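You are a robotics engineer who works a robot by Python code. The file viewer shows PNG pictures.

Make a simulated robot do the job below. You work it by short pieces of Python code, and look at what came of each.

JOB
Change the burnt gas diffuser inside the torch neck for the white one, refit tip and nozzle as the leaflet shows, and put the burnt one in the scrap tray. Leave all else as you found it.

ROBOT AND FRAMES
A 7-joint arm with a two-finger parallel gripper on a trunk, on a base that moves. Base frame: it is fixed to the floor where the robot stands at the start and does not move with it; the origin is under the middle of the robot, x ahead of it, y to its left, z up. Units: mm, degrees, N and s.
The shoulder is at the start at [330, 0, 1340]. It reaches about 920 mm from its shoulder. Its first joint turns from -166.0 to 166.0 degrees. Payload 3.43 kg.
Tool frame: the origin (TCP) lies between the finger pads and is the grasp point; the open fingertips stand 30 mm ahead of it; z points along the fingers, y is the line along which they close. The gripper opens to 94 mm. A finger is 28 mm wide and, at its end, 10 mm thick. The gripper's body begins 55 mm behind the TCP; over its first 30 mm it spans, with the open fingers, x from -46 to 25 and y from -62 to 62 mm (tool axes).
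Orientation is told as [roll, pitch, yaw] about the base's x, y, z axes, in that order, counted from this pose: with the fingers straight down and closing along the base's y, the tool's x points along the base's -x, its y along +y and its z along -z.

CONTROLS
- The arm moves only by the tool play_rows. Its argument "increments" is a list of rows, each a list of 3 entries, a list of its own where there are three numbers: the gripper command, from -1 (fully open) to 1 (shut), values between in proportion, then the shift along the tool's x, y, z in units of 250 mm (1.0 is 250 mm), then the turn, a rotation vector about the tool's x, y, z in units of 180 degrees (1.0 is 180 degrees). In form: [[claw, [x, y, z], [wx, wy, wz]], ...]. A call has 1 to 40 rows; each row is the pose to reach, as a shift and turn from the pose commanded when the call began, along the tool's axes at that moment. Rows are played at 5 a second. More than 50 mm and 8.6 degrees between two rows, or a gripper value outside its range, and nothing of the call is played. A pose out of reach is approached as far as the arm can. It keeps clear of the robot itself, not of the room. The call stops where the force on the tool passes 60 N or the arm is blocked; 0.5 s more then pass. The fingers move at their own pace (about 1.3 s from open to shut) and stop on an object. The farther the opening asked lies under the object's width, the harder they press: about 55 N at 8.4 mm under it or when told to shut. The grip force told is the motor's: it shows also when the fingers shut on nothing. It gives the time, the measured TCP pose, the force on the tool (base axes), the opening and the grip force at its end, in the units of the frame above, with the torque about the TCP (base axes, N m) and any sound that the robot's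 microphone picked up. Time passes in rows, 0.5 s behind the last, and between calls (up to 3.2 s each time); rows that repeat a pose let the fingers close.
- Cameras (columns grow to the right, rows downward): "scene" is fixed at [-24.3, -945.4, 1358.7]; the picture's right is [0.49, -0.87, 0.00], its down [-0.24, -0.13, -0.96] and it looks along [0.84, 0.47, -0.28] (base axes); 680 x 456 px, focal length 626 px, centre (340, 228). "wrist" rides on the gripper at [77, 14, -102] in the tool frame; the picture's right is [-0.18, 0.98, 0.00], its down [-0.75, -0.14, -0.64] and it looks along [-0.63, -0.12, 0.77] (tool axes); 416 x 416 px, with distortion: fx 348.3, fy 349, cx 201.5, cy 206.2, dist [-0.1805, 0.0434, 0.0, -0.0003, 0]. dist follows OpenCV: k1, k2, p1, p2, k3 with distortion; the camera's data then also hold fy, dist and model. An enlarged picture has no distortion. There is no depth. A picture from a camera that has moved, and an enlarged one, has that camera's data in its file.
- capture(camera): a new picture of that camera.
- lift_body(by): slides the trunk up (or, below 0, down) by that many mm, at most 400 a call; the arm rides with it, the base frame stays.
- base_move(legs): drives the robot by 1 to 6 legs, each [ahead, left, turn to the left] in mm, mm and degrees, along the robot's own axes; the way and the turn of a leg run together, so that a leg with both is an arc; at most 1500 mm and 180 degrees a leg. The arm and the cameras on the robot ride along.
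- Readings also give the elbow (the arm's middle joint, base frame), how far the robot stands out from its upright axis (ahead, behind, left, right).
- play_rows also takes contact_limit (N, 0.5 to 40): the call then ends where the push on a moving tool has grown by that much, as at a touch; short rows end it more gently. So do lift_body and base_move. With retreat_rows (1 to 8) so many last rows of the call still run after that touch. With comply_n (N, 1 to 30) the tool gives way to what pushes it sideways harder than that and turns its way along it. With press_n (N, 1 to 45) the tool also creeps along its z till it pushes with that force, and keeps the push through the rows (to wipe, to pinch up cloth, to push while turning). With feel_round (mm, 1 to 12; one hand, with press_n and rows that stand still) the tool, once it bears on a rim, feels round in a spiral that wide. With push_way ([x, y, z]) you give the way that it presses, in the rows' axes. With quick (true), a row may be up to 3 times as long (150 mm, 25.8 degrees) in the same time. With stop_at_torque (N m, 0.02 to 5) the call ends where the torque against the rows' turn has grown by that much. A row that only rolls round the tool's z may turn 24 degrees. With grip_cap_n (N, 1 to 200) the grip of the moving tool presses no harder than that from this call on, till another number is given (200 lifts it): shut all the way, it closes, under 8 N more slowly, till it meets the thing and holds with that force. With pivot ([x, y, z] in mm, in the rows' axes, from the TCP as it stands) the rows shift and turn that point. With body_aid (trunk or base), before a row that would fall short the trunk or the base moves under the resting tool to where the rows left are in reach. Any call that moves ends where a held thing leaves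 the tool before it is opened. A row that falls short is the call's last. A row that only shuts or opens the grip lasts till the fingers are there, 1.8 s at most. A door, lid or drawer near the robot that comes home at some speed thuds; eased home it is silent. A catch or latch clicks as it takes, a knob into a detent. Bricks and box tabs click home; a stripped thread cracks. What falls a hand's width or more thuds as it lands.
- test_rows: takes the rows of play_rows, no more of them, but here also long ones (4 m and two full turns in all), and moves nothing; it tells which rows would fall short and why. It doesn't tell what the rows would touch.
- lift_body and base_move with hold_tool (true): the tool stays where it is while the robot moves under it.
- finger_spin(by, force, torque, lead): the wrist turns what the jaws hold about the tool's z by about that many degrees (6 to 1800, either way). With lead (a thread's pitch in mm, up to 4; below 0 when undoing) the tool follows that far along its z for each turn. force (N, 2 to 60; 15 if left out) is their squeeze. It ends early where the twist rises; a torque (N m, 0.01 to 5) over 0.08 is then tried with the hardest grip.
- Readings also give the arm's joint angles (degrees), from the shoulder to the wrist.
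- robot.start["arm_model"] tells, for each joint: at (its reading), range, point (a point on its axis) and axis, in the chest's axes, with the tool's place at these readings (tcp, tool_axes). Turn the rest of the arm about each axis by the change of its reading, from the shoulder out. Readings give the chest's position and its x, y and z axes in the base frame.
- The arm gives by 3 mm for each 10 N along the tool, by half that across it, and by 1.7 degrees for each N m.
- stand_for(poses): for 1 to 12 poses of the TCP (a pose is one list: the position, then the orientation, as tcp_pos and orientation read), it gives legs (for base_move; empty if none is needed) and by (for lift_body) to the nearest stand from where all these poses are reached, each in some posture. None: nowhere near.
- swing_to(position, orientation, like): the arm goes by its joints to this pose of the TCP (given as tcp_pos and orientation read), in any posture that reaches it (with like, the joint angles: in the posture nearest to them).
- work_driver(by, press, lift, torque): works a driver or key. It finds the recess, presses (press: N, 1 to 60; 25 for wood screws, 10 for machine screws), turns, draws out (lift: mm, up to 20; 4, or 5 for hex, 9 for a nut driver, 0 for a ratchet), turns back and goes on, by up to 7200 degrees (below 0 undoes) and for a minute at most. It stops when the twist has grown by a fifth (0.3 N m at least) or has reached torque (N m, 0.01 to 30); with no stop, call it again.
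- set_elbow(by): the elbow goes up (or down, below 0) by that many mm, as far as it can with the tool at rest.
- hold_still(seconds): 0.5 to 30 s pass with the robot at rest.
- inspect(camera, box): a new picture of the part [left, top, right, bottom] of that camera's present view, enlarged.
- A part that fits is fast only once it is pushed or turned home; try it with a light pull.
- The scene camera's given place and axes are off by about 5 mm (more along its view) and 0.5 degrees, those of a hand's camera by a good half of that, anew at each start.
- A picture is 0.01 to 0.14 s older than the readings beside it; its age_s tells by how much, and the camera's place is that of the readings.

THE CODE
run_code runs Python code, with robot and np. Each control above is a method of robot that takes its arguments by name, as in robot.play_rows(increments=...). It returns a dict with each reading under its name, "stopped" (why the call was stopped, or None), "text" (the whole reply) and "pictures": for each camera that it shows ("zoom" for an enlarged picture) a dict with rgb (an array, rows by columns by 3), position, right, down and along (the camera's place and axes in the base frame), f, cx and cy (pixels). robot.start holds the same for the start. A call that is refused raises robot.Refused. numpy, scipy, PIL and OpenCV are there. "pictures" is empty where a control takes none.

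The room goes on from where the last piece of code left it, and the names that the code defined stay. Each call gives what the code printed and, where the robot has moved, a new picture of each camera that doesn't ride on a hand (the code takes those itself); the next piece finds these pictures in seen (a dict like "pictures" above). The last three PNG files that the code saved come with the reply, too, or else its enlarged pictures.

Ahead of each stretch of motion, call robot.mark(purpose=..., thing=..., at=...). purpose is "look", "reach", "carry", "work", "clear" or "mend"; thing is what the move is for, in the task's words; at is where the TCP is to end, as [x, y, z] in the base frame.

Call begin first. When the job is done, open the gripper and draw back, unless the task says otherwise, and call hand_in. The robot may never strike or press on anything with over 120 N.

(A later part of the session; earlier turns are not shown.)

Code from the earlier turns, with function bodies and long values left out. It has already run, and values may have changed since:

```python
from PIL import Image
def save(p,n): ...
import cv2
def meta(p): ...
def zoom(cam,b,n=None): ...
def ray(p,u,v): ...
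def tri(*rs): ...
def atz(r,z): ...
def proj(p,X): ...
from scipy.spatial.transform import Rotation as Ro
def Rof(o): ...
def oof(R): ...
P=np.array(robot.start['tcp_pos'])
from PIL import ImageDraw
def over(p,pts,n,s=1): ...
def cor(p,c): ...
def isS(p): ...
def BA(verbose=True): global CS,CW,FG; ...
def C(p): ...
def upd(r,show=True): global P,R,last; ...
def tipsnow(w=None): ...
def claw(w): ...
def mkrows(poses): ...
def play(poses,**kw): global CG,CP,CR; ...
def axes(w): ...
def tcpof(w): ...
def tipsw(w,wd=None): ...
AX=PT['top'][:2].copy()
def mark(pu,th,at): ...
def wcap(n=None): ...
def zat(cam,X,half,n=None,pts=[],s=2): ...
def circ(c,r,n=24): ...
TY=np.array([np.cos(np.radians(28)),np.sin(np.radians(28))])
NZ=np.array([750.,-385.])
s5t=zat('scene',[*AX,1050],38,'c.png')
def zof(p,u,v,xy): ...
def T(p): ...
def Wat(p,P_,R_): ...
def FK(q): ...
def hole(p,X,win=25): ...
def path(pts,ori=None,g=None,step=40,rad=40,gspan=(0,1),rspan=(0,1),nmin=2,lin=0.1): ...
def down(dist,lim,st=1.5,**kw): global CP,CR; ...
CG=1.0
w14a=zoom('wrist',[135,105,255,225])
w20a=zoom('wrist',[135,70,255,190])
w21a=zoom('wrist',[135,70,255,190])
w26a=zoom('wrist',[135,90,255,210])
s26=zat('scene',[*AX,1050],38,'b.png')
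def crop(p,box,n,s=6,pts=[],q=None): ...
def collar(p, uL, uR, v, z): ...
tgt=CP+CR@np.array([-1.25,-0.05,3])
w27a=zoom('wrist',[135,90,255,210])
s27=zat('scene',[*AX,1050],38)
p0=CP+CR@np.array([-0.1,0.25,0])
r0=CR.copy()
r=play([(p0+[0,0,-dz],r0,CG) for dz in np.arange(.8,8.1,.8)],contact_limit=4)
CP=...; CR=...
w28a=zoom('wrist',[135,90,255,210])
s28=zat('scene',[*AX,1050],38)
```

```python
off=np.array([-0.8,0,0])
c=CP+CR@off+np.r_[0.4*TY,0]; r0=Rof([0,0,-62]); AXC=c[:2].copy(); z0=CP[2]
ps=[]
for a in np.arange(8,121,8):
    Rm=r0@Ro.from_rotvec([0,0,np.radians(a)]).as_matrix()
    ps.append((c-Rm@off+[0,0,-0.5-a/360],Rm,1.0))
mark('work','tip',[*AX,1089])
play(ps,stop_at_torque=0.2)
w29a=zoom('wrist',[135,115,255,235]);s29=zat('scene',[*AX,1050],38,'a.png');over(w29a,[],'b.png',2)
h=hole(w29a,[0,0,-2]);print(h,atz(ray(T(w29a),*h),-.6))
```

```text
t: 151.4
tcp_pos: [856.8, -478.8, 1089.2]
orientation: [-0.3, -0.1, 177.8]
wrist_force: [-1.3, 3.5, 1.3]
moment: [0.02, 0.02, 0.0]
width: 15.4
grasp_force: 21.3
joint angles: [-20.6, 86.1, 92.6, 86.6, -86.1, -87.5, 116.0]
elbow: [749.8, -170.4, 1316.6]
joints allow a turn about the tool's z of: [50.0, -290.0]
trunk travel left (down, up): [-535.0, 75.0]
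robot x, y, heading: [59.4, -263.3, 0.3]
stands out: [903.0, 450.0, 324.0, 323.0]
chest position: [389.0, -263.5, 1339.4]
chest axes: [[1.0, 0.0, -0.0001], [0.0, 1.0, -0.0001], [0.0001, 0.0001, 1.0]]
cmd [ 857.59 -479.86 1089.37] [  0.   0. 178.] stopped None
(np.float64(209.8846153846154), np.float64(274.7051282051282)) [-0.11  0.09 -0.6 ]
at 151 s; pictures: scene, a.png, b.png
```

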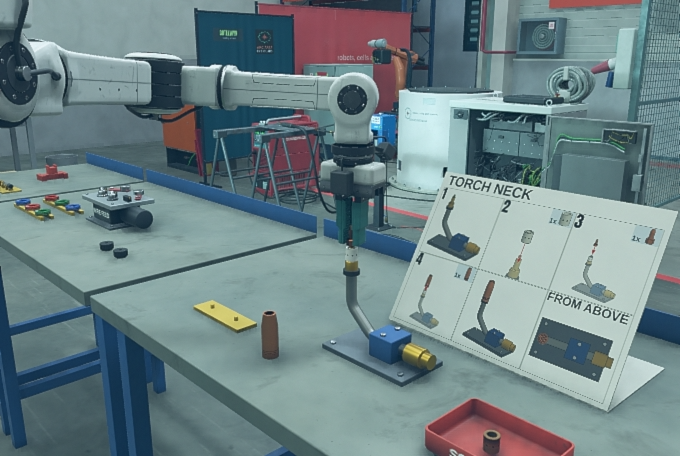

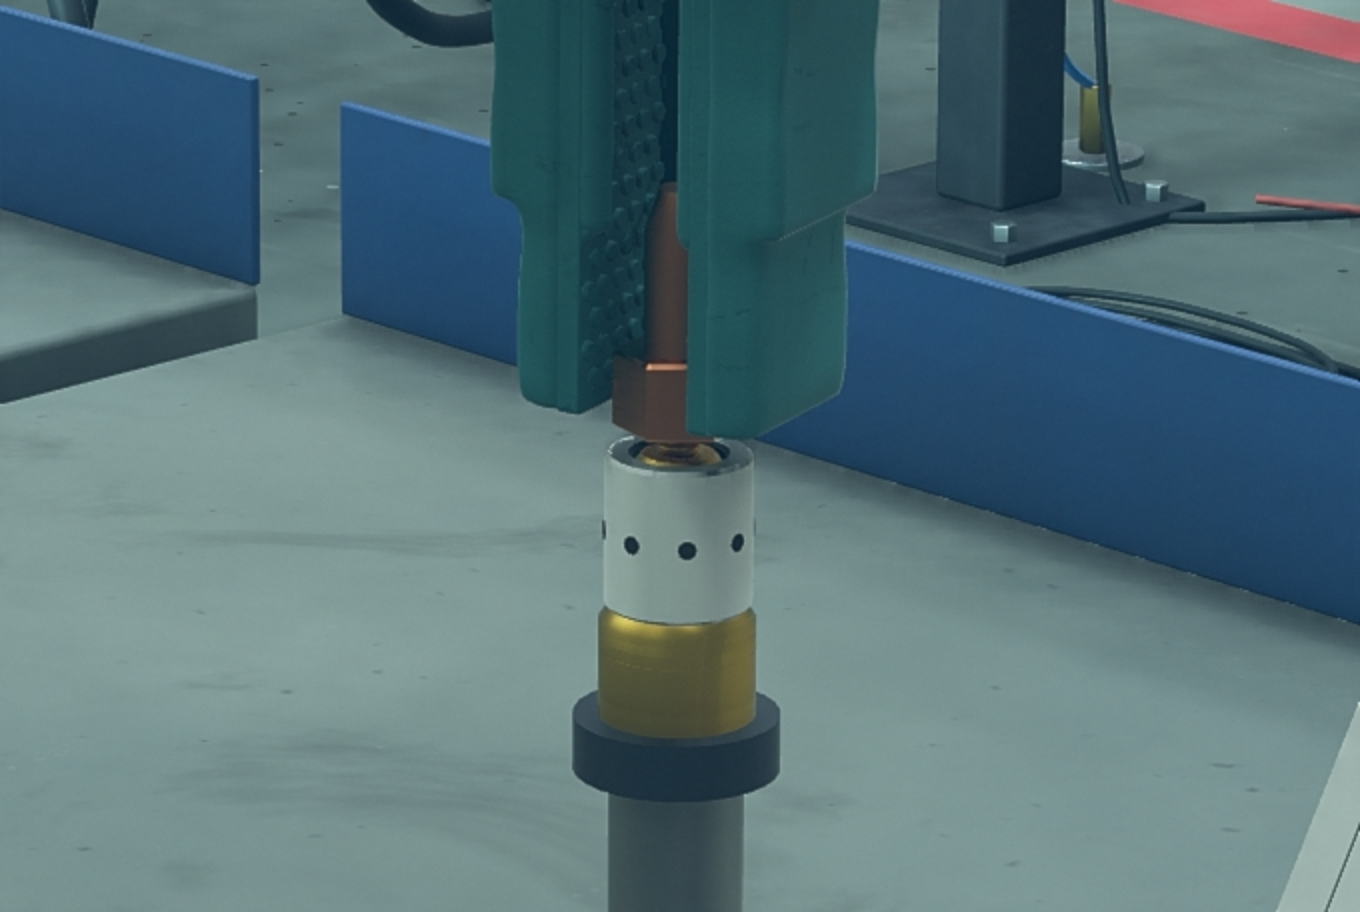

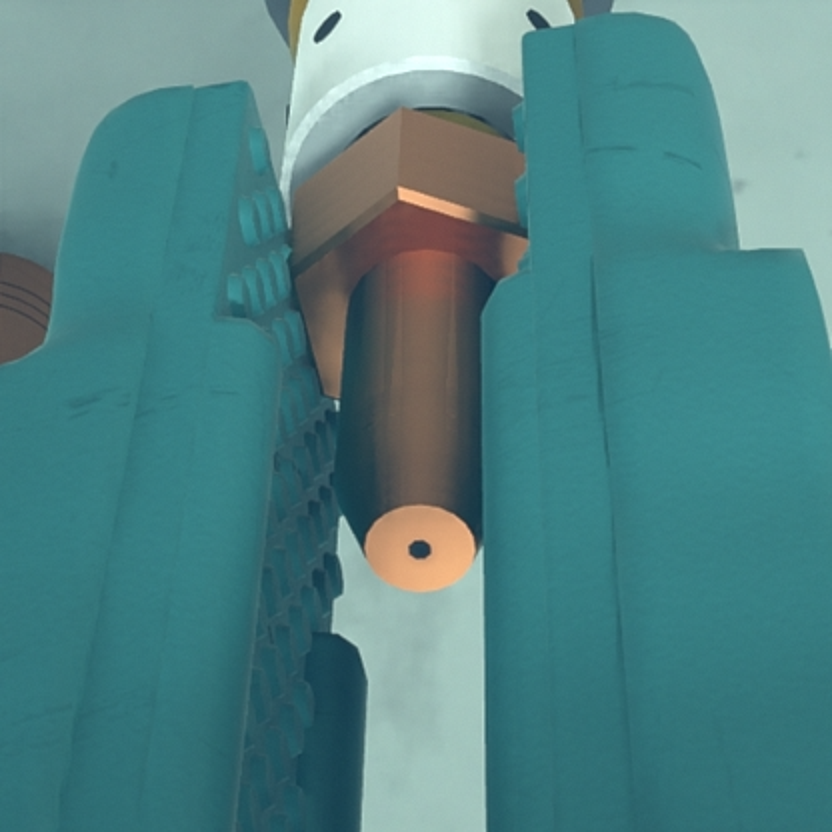

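```python
AXC=AXC+[-0.2,0.45]
p1=np.array([*AXC,CP[2]-0.6]);r0=CR.copy()
ps=[(CP.copy(),r0,claw(26))]
for a in np.linspace(8,179.9,9): ps.append((p1,r0@Ro.from_rotvec([0,0,-np.radians(a)]).as_matrix(),claw(26)))
play(ps)
w30a=zoom('wrist',[135,115,255,235]);s30=zat('scene',[*AX,1050],38,'a.png');over(w30a,[],'b.png',2)
h=hole(w30a,[0,0,-2]);print(h,[atz(ray(T(w30a),*h),z) for z in (-1,-2)])
```

```text
t: 155.1
tcp_pos: [855.6, -479.3, 1089.2]
orientation: [0.2, -0.1, -1.8]
wrist_force: [1.1, 0.8, 0.4]
moment: [0.0, -0.01, 0.01]
width: 26.5
grasp_force: 0.1
joint angles: [-20.7, 81.6, 87.4, 86.9, -81.4, -92.3, -64.0]
elbow: [744.2, -170.0, 1289.0]
joints allow a turn about the tool's z of: [230.0, -110.0]
trunk travel left (down, up): [-535.0, 75.0]
robot x, y, heading: [59.4, -263.3, 0.3]
stands out: [902.0, 450.0, 324.0, 323.0]
chest position: [389.5, -263.8, 1340.8]
chest axes: [[1.0, 0.0, -0.0003], [0.0, 1.0, 0.0], [0.0003, 0.0, 1.0]]
cmd [ 856.59 -479.38 1088.77] [ 0.   0.  -2.1] stopped None
(np.float64(217.53571428571428), np.float64(275.54761904761904)) [array([-0.06,  0.95, -1.  ]), array([ 0.7 ,  1.11, -2.  ])]
at 155 s; pictures: scene, a.png, b.png
```

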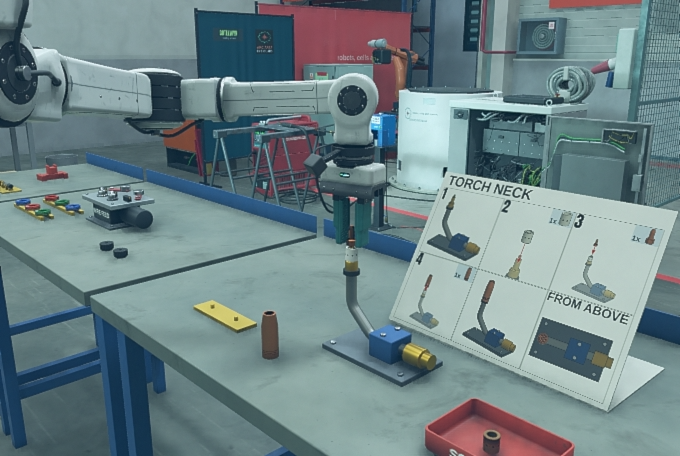

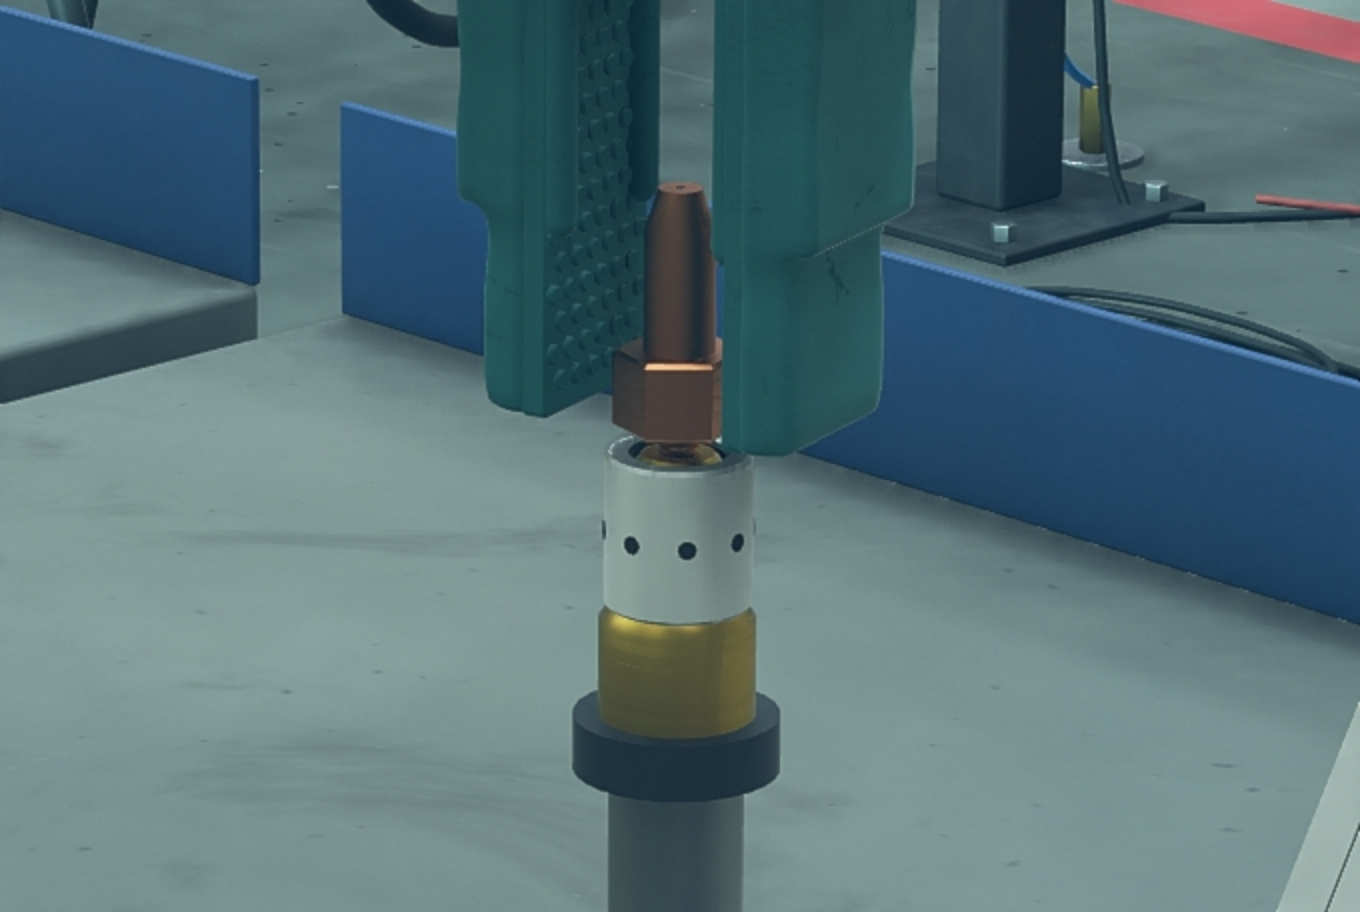

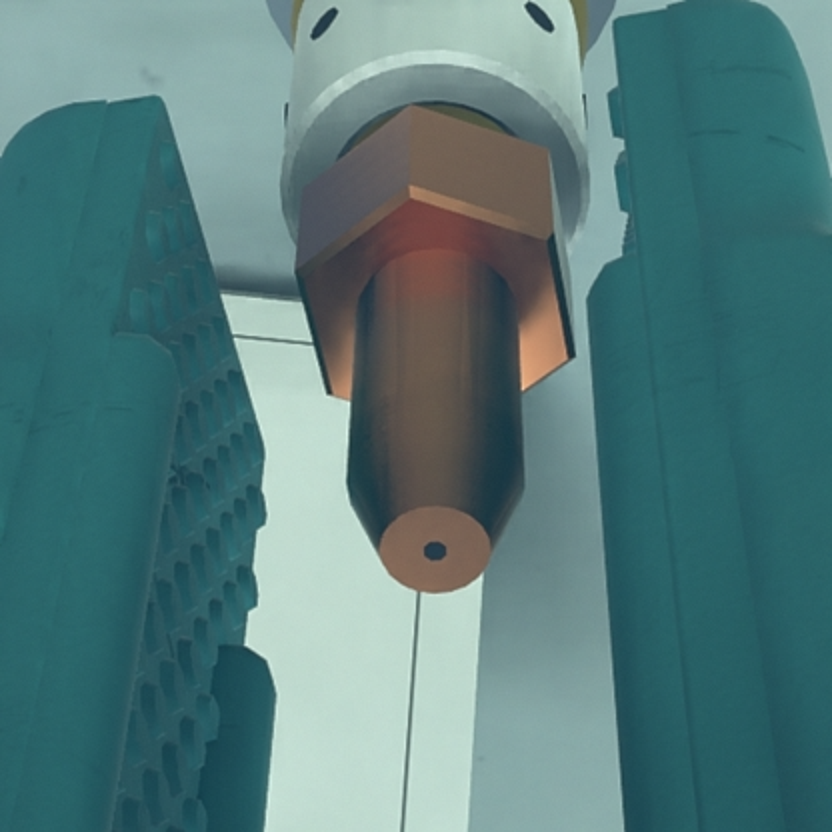

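```python
tgt=CP+CR@np.array([0,0.55,0.2])
mark('work','tip',[*AX,1085])
play([(tgt,CR,1.0)]*2,grip_cap_n=22)
upd(robot.finger_spin(by=1700,force=20,torque=0.5,lead=1.0))
w31=wcap();w31a=zoom('wrist',[135,115,255,235]);s31=zat('scene',[*AX,1050],38,'a.png');over(w31a,[],'b.png',2)
```

```text
t: 156.4
tcp_pos: [856.8, -478.8, 1088.7]
orientation: [0.2, 0.1, -2.2]
wrist_force: [-1.4, 0.0, -0.9]
moment: [0.02, 0.01, 0.0]
width: 15.4
grasp_force: 20.0
joint angles: [-20.8, 81.5, 87.4, 86.9, -81.3, -92.2, -63.5]
elbow: [744.2, -170.0, 1289.0]
joints allow a turn about the tool's z of: [230.0, -110.0]
trunk travel left (down, up): [-535.0, 75.0]
robot x, y, heading: [59.4, -263.3, 0.3]
stands out: [902.0, 450.0, 324.0, 323.0]
chest position: [389.4, -263.8, 1340.7]
chest axes: [[1.0, 0.0, -0.0002], [0.0, 1.0, 0.0], [0.0002, 0.0, 1.0]]
cmd [ 856.61 -478.83 1088.57] [ 0.   0.  -2.1] stopped None
t: 221.5
tcp_pos: [857.3, -480.3, 1084.5]
orientation: [0.1, -0.4, 148.3]
wrist_force: [0.1, 0.4, -0.1]
mean force: [-0.47, -0.22, 0.55]
moment: [-0.01, 0.0, 0.01]
width: 24.9
grasp_force: 0.1
joint angles: [-19.6, 71.0, 75.3, 86.9, -70.1, -103.1, 149.0]
elbow: [738.0, -179.9, 1230.2]
trunk travel left (down, up): [-536.0, 74.0]
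robot x, y, heading: [59.4, -263.3, 0.3]
stands out: [906.0, 450.0, 324.0, 323.0]
chest position: [389.4, -263.8, 1340.8]
chest axes: [[1.0, 0.0, -0.0002], [0.0, 1.0, 0.0], [0.0002, 0.0, 1.0]]
fingers rolled: 1464.0
strokes: 10
stopped: the twist at the wrist rose to the torque asked for
tcp by cam [ 855.65 -478.78 1084.12] [  0.08  -0.44 148.39]
at 222 s; pictures: scene, a.png, b.png
```

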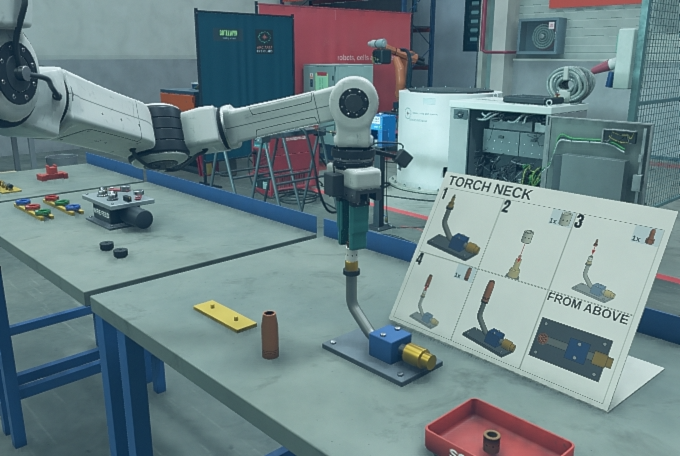

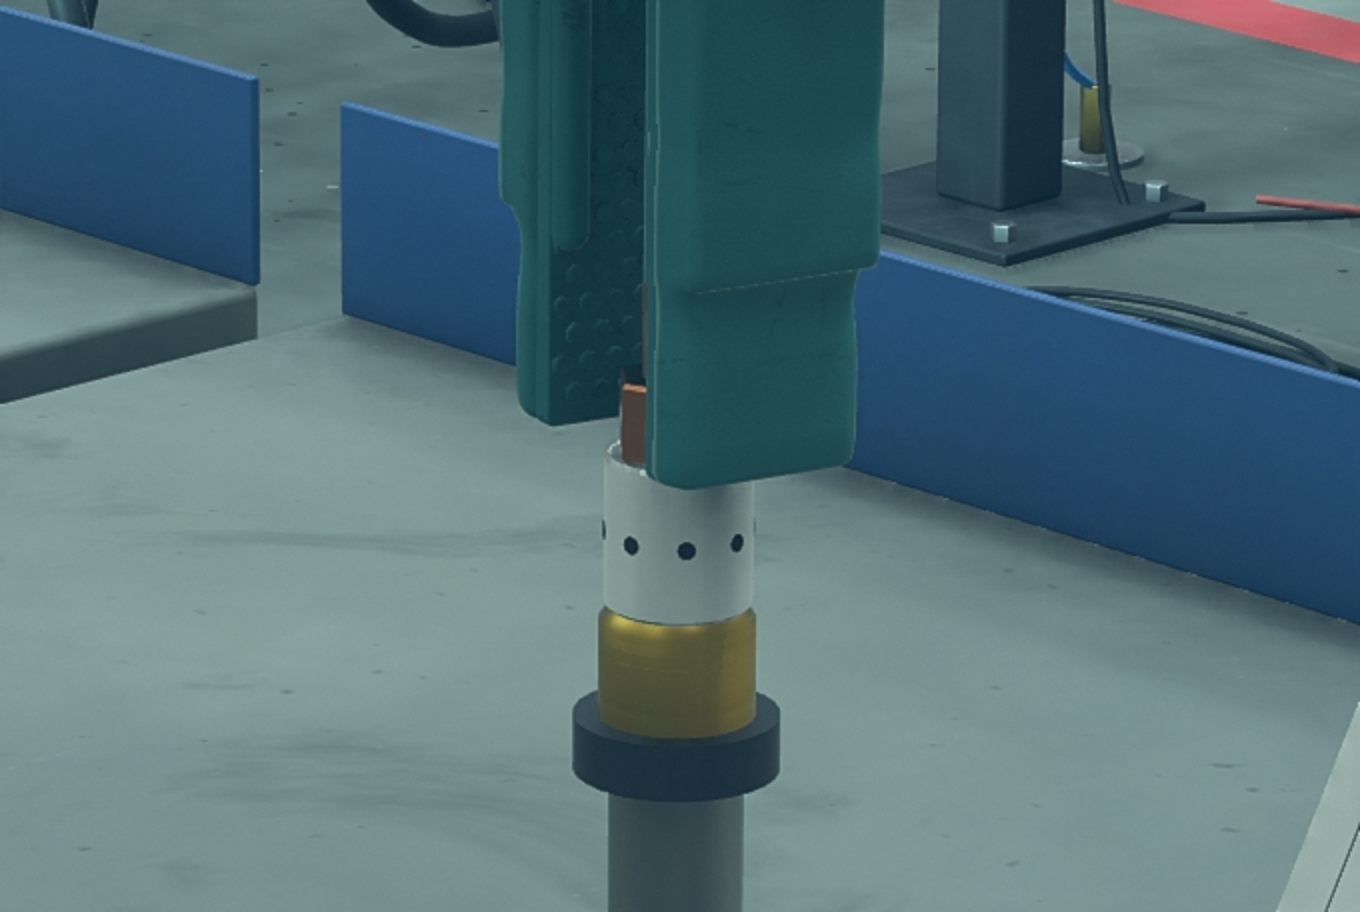

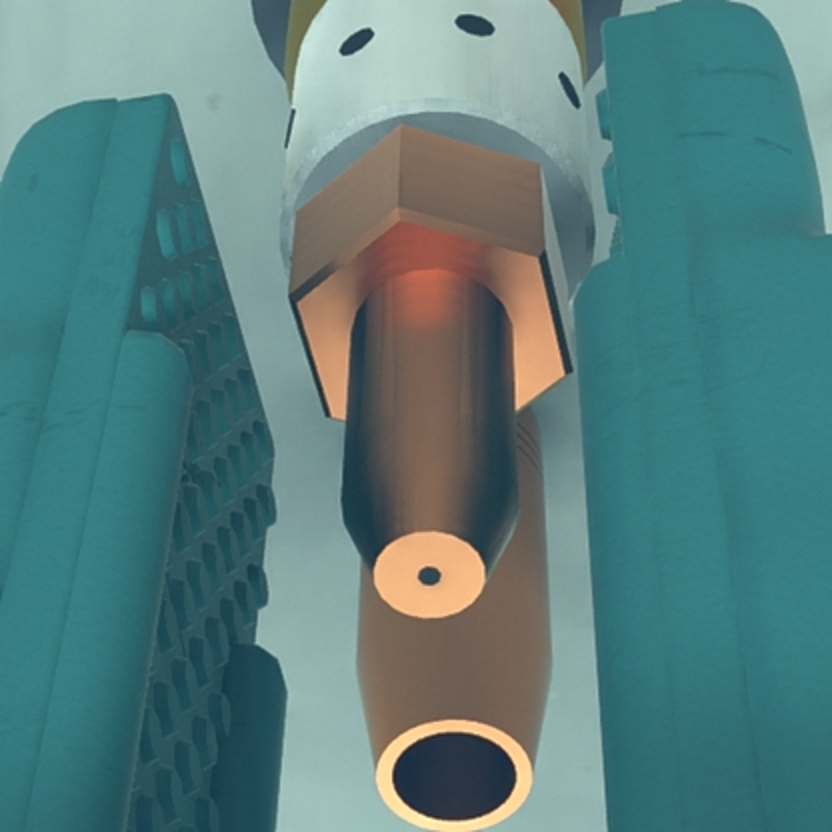

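```python
CP=np.array([856.2,-479.5,1084.4]);CR=Rof([0.05,-0.3,148.3]);CG=claw(25)
N2=np.array([749.7,-385.8])
ps=path([[CP[0],CP[1],1165],[*N2,1120],[*N2,938]],[0,0,-62],claw(46),step=36,rad=[35,70],rspan=(.05,.9),gspan=(0,.3),lin=.06)
print(len(ps),robot.test_rows(increments=mkrows(ps))['text']);print(np.array([p[0] for p in ps]))
mark('reach','nozzle',[*N2,925])
play(ps)
w32=wcap(); w32a=zoom('wrist',[120,85,280,245]);over(w32a,[],'a.png',2); s32=zat('scene',[*NZ,900],38,'b.png'); s32t=zat('scene',[*AX,1050],38,'c.png')
def shift(a,b,box):
    A=np.asarray(a['rgb']).astype(np.float32);B=np.asarray(b['rgb']).astype(np.float32)
    f=lambda I:(I[...,0]-I[...,2])[box[1]:box[3],box[0]:box[2]].copy()
    cc,M=cv2.findTransformECC(f(A),f(B),np.eye(2,3,dtype=np.float32),cv2.MOTION_TRANSLATION);return cc,M[:,2]
print('tip top shift px',shift(s5t,s32t,[315,96,365,135]),'collar',shift(s5t,s32t,[280,320,400,410]))
```

```text
25 every row is in reach
[[ 856.2  -479.5  1086.95]
 [ 856.2  -479.5  1092.62]
 [ 856.2  -479.5  1101.14]
 [ 856.2  -479.5  1112.23]
 [ 856.2  -479.5  1125.63]
 [ 855.37 -478.77 1140.98]
 [ 848.44 -472.67 1154.78]
 [ 834.73 -460.61 1155.73]
 [ 820.44 -448.04 1149.89]
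 [ 805.52 -434.91 1143.58]
 [ 790.3  -421.52 1136.36]
 [ 775.94 -408.89 1125.69]
 [ 763.94 -398.33 1110.59]
 [ 755.52 -390.92 1091.84]
 [ 751.04 -386.98 1071.2 ]
 [ 749.71 -385.81 1050.45]
 [ 749.7  -385.8  1030.54]
 [ 749.7  -385.8  1011.86]
 [ 749.7  -385.8   994.66]
 [ 749.7  -385.8   979.23]
 [ 749.7  -385.8   965.83]
 [ 749.7  -385.8   954.74]
 [ 749.7  -385.8   946.22]
 [ 749.7  -385.8   940.55]
 [ 749.7  -385.8   938.  ]]
t: 226.8
tcp_pos: [749.1, -385.5, 938.0]
orientation: [-0.2, -0.1, -62.1]
wrist_force: [-0.6, 0.5, 0.4]
moment: [0.03, 0.01, 0.03]
width: 45.8
grasp_force: 0.0
joint angles: [-43.1, 61.7, 99.4, 107.8, -60.7, -90.4, -4.8]
elbow: [649.6, -69.0, 1162.6]
joints allow a turn about the tool's z of: [190.0, -190.0]
trunk travel left (down, up): [-536.0, 74.0]
robot x, y, heading: [59.4, -263.3, 0.3]
stands out: [797.0, 450.0, 324.0, 323.0]
chest position: [389.4, -263.8, 1340.6]
chest axes: [[1.0, 0.0, -0.0002], [0.0, 1.0, 0.0], [0.0002, 0.0, 1.0]]
cmd [ 749.7 -385.8  938. ] [  0.   0. -62.] stopped None
tcp by cam [ 749.4  -385.65  938.66] [ -0.44  -0.01 -62.13]
tip top shift px (0.9996980456952629, array([-0.02,  0.08], dtype=float32)) collar (0.999688651817656, array([-0.  , -0.03], dtype=float32))
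at 227 s; pictures: scene, a.png, b.png, c.png
```

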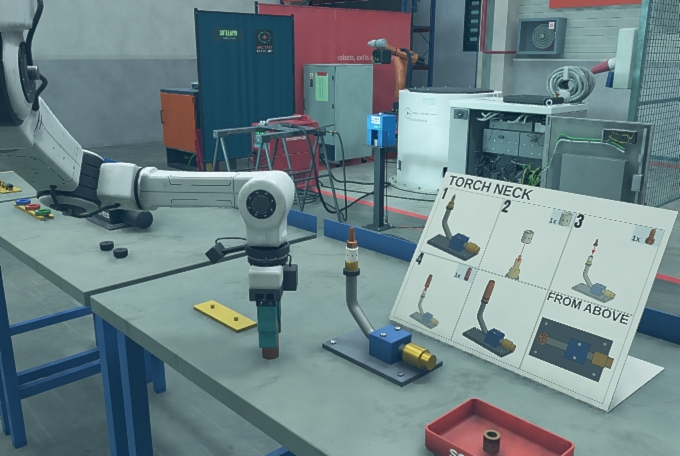

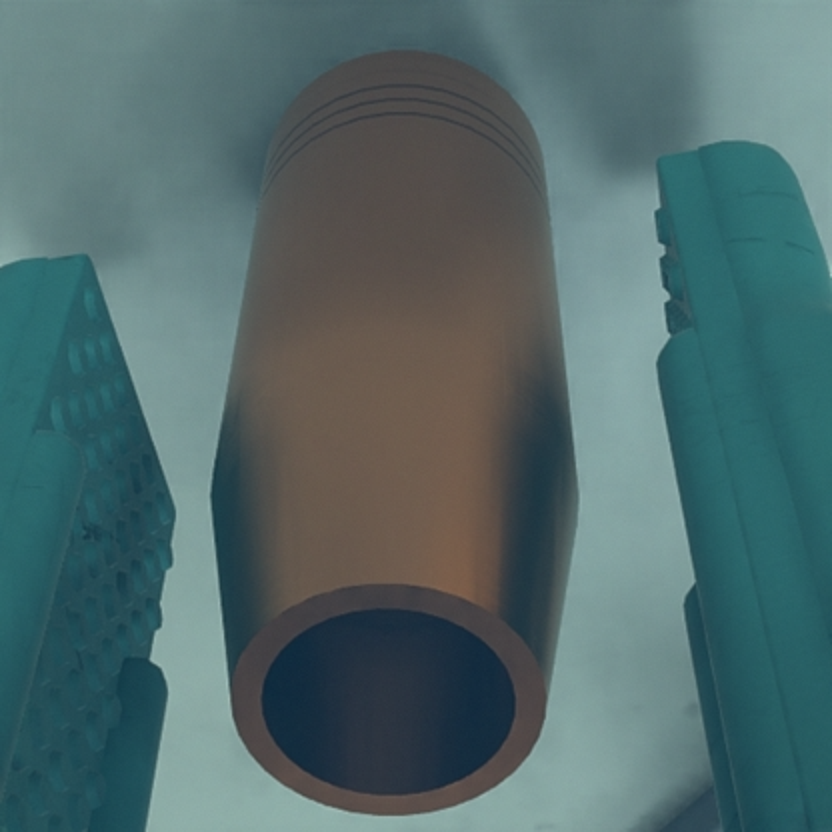

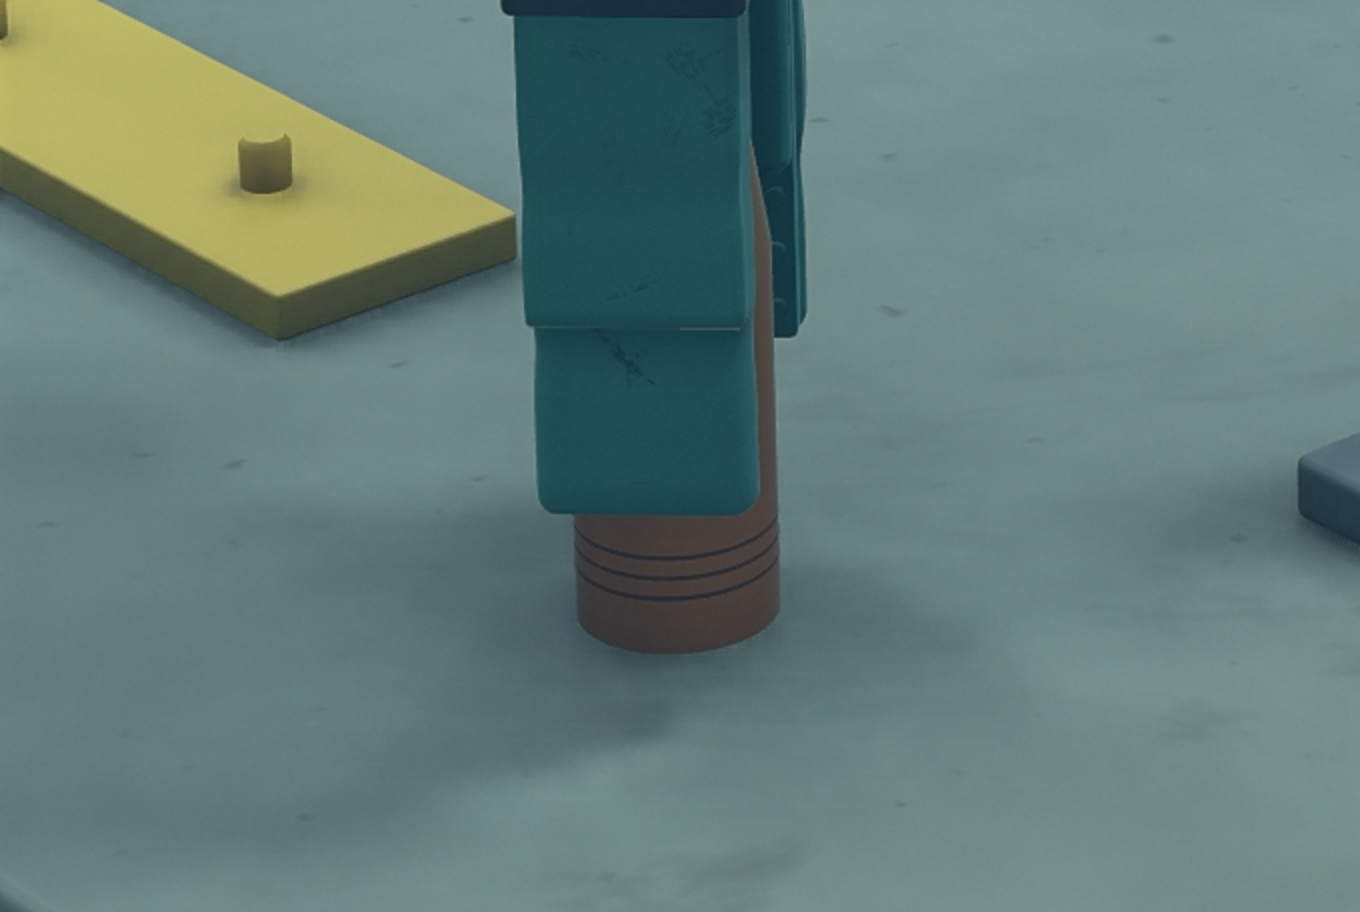

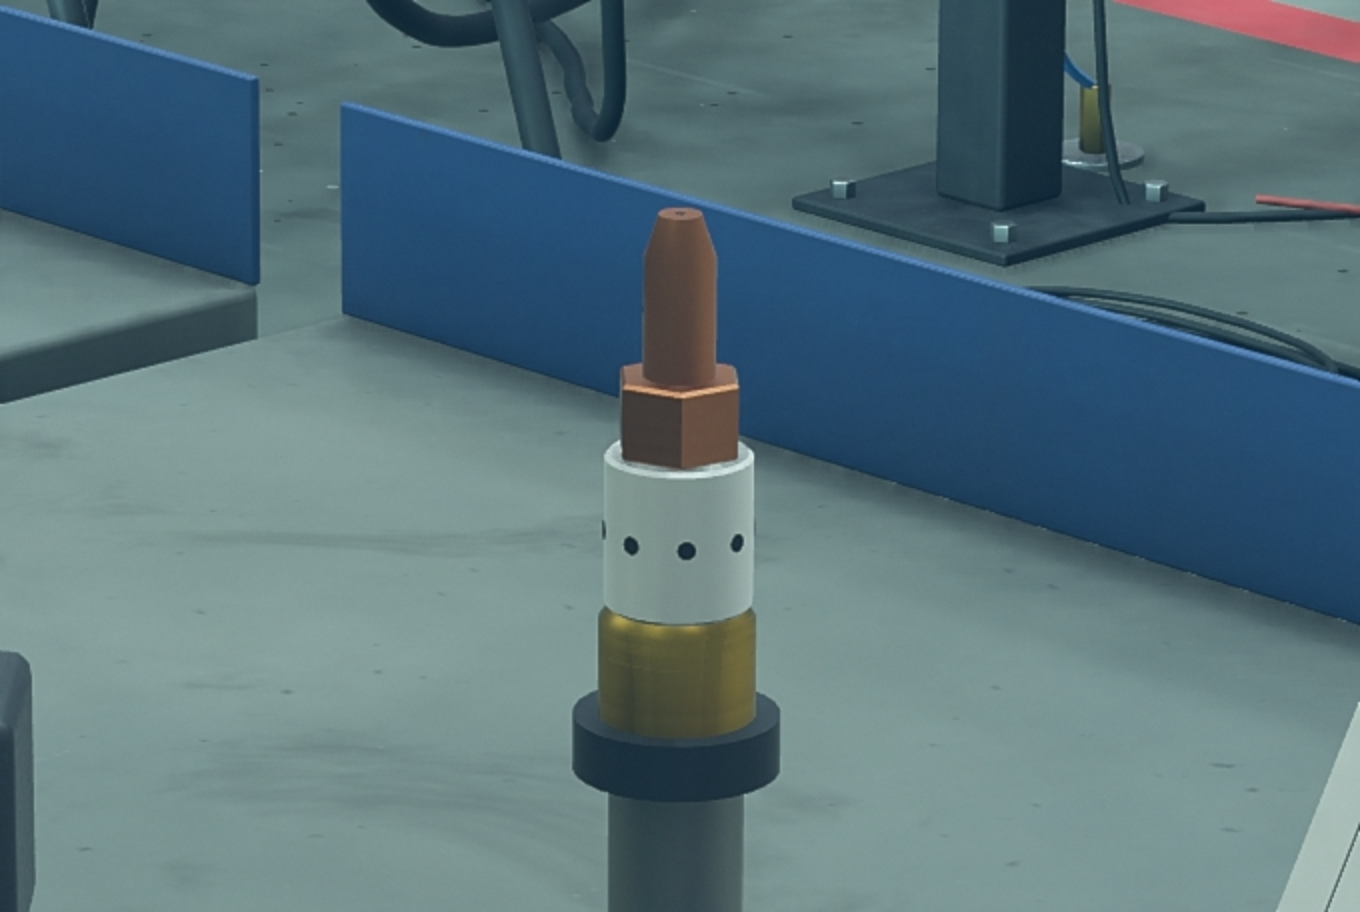

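```python
yy=collar(w32a,211,579,497,[1.2])[0];print(yy,atz(ray(T(w32a),388.5/2,705/2),-17))
CR=Rof([-.25,-.05,-62.05])
tgt=CP+CR@np.array([0.3,float(np.clip(yy-.2,-2,2)),0])+[0,0,-13]
play(path([tgt],[0,0,-62],g=claw(36),step=7)+[(tgt,Rof([0,0,-62]),1.0)],grip_cap_n=200)
w33a=zoom('wrist',[120,85,280,245]);s33=zat('scene',[*NZ,900],38,'c.png')
assert 26<last['width']<28.5
A6=AX+[0.3,0.3]
ps=path([[CP[0],CP[1],1150],[*A6,1190],[*A6,1143]],step=36,rad=[80,35],lin=.06)
ps+=[(np.array([*A6,z]),ps[-1][1],1.0) for z in (1139,1137)]
print(np.array([p[0] for p in ps]))
mark('carry','nozzle',[*AX,1061])
play(ps)
w34=wcap(); w34a=zoom('wrist',[135,40,255,160]);over(w34a,[],'a.png',2); s34=zat('scene',[*AX,1050],38,'b.png')
```

```text
0.45 [  1.33   0.38 -17.  ]
t: 228.3
tcp_pos: [749.8, -384.8, 924.2]
orientation: [0.0, 0.0, -62.1]
wrist_force: [-1.3, 0.5, 0.0]
moment: [-0.02, 0.07, -0.01]
width: 26.8
grasp_force: 54.9
joint angles: [-43.3, 60.9, 100.6, 106.8, -59.0, -89.2, -4.4]
elbow: [651.4, -68.2, 1154.0]
joints allow a turn about the tool's z of: [190.0, -190.0]
trunk travel left (down, up): [-536.0, 74.0]
robot x, y, heading: [59.4, -263.3, 0.3]
stands out: [795.0, 450.0, 324.0, 323.0]
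chest position: [389.4, -263.8, 1340.6]
chest axes: [[1.0, 0.0, -0.0002], [0.0, 1.0, 0.0], [0.0002, 0.0, 1.0]]
cmd [ 749.78 -385.42  925.  ] [  0.   0. -62.] stopped None
[[ 749.78 -385.42  930.46]
 [ 749.78 -385.42  943.27]
 [ 749.78 -385.42  962.38]
 [ 749.78 -385.42  986.75]
 [ 749.78 -385.42 1015.33]
 [ 749.78 -385.42 1047.05]
 [ 750.04 -385.65 1080.87]
 [ 755.26 -390.28 1114.9 ]
 [ 768.92 -402.39 1144.29]
 [ 789.56 -420.69 1163.5 ]
 [ 812.06 -440.65 1173.47]
 [ 832.65 -458.91 1181.13]
 [ 850.08 -474.36 1178.32]
 [ 855.66 -479.31 1161.26]
 [ 855.93 -479.54 1148.46]
 [ 855.93 -479.54 1143.  ]
 [ 855.93 -479.54 1139.  ]
 [ 855.93 -479.54 1137.  ]]
t: 232.4
tcp_pos: [855.0, -478.7, 1138.2]
orientation: [0.0, 0.0, -62.1]
wrist_force: [0.3, -0.6, -1.6]
moment: [0.01, 0.03, 0.0]
width: 26.8
grasp_force: 54.6
joint angles: [-20.6, 85.0, 83.6, 87.5, -84.6, -96.1, -4.3]
elbow: [747.9, -167.8, 1311.2]
joints allow a turn about the tool's z of: [170.0, -170.0]
trunk travel left (down, up): [-536.0, 74.0]
robot x, y, heading: [59.4, -263.3, 0.3]
stands out: [902.0, 450.0, 324.0, 323.0]
chest position: [390.2, -263.4, 1339.1]
chest axes: [[1.0, 0.0, -0.0003], [0.0, 1.0, 0.0], [0.0003, 0.0, 1.0]]
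cmd [ 855.93 -479.54 1137.  ] [  0.   0. -62.] stopped None
tcp by cam [ 855.94 -481.03 1136.56] [  0.13  -0.04 -62.12]
at 232 s; pictures: scene, c.png, a.png, b.png
```

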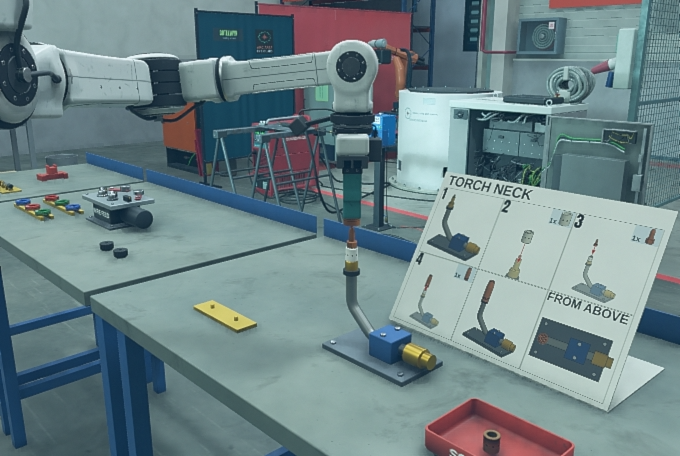

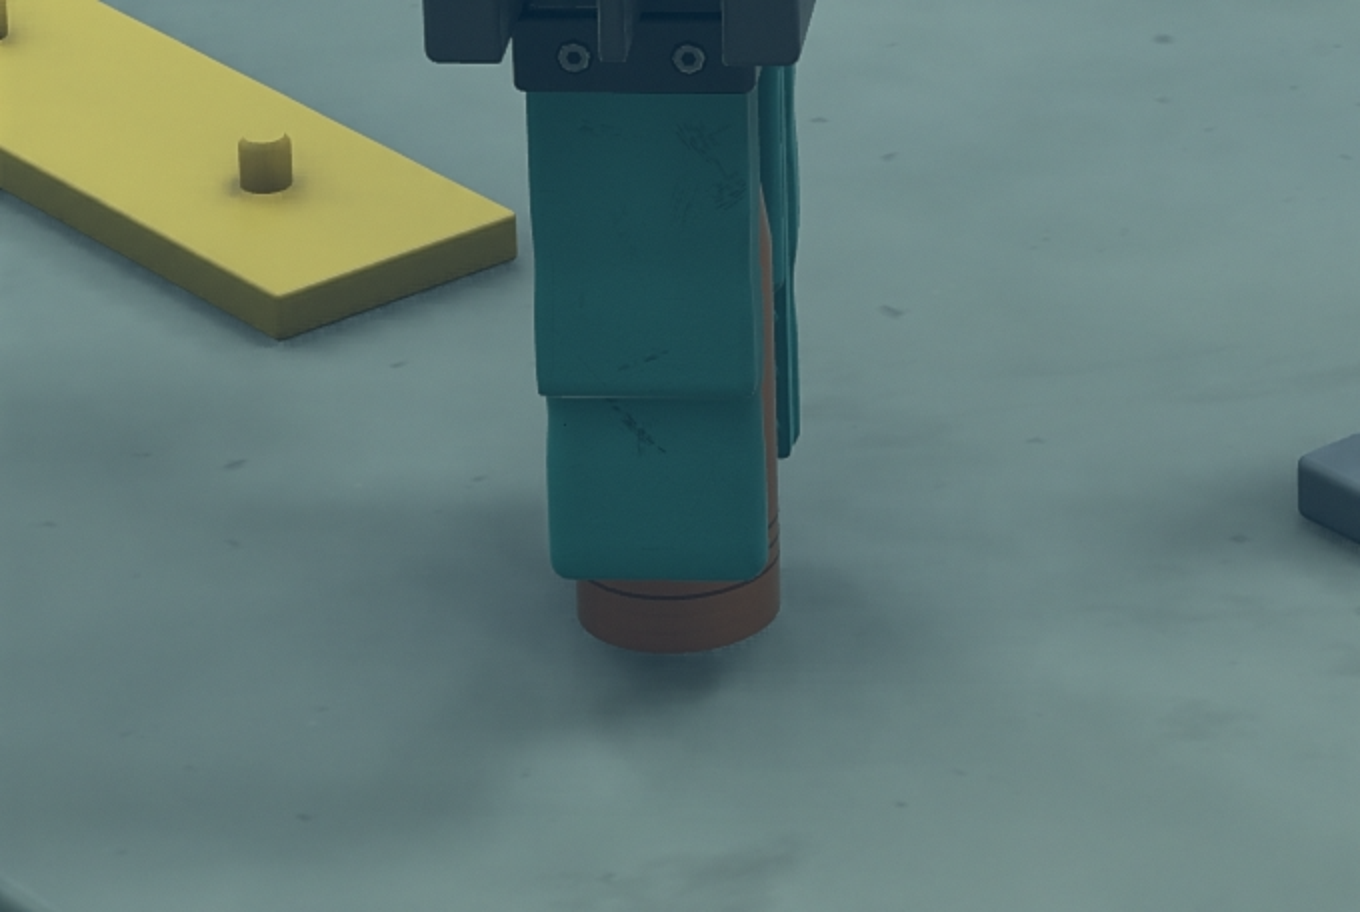

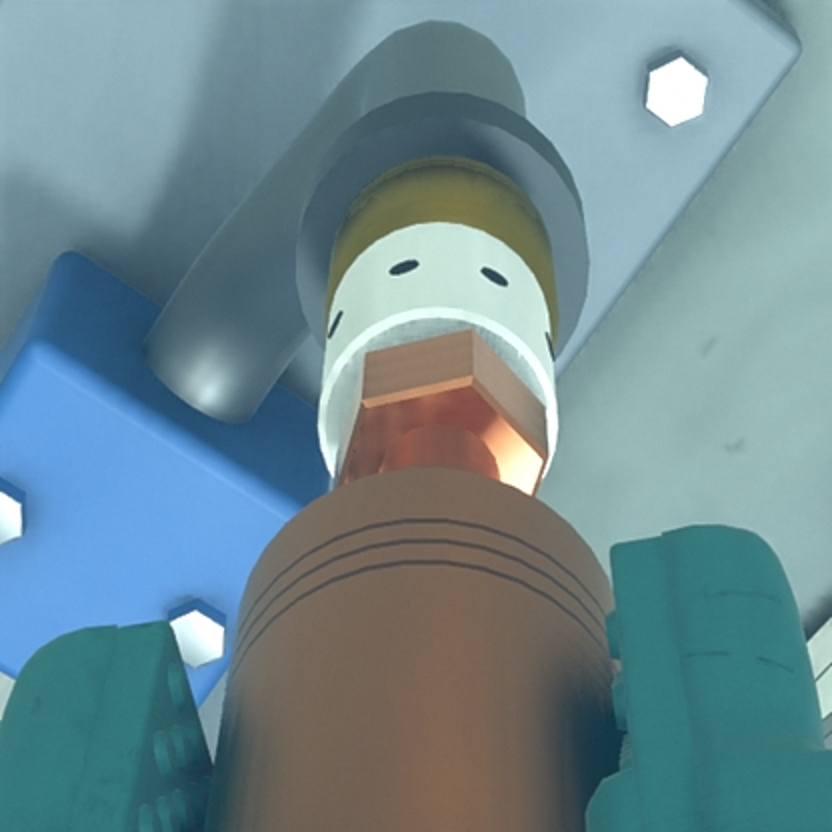

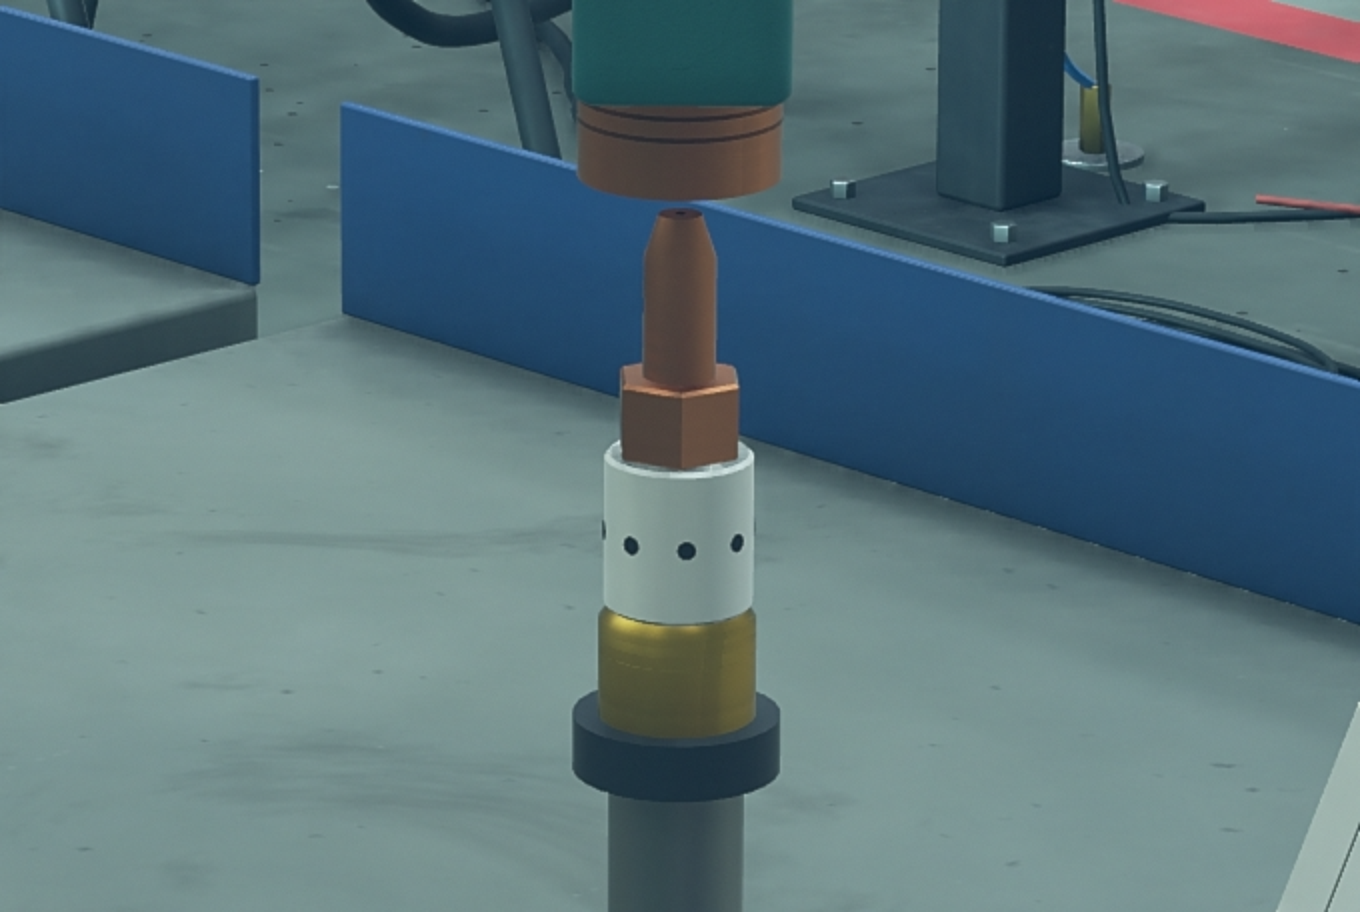

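```python
print(zof(s34,679/2,200/2,AX-14*TY))
yc=collar(w34a,295,590,255,[.9])[0];print(yc,collar(w34a,318,558,425,[.9]))
tgt=CP+CR@np.array([-0.2,float(np.clip(yc-.15,-1.5,1.5)),35.5])
play(path([tgt],step=9,lin=.1))
w35a=zoom('wrist',[135,60,255,180]);over(w35a,[],'a.png',2); s35=zat('scene',[*AX,1050],38,'b.png')
```

```text
[ 843.12 -486.15 1090.52]
0.17 [np.float64(0.2)]
t: 233.8
tcp_pos: [857.3, -479.2, 1103.6]
orientation: [0.0, 0.1, -62.1]
wrist_force: [0.4, -0.2, -0.3]
moment: [0.03, -0.02, -0.01]
width: 26.8
grasp_force: 54.5
joint angles: [-20.7, 82.0, 85.4, 87.1, -81.6, -94.1, -3.7]
elbow: [748.1, -165.5, 1291.2]
joints allow a turn about the tool's z of: [170.0, -170.0]
trunk travel left (down, up): [-536.0, 74.0]
robot x, y, heading: [59.4, -263.3, 0.3]
stands out: [903.0, 450.0, 324.0, 323.0]
chest position: [390.2, -263.4, 1339.1]
chest axes: [[1.0, 0.0, -0.0003], [0.0, 1.0, 0.0], [0.0003, 0.0, 1.0]]
cmd [ 856.04 -479.71 1101.5 ] [  0.   0. -62.] stopped None
at 234 s; pictures: scene, a.png, b.png
```

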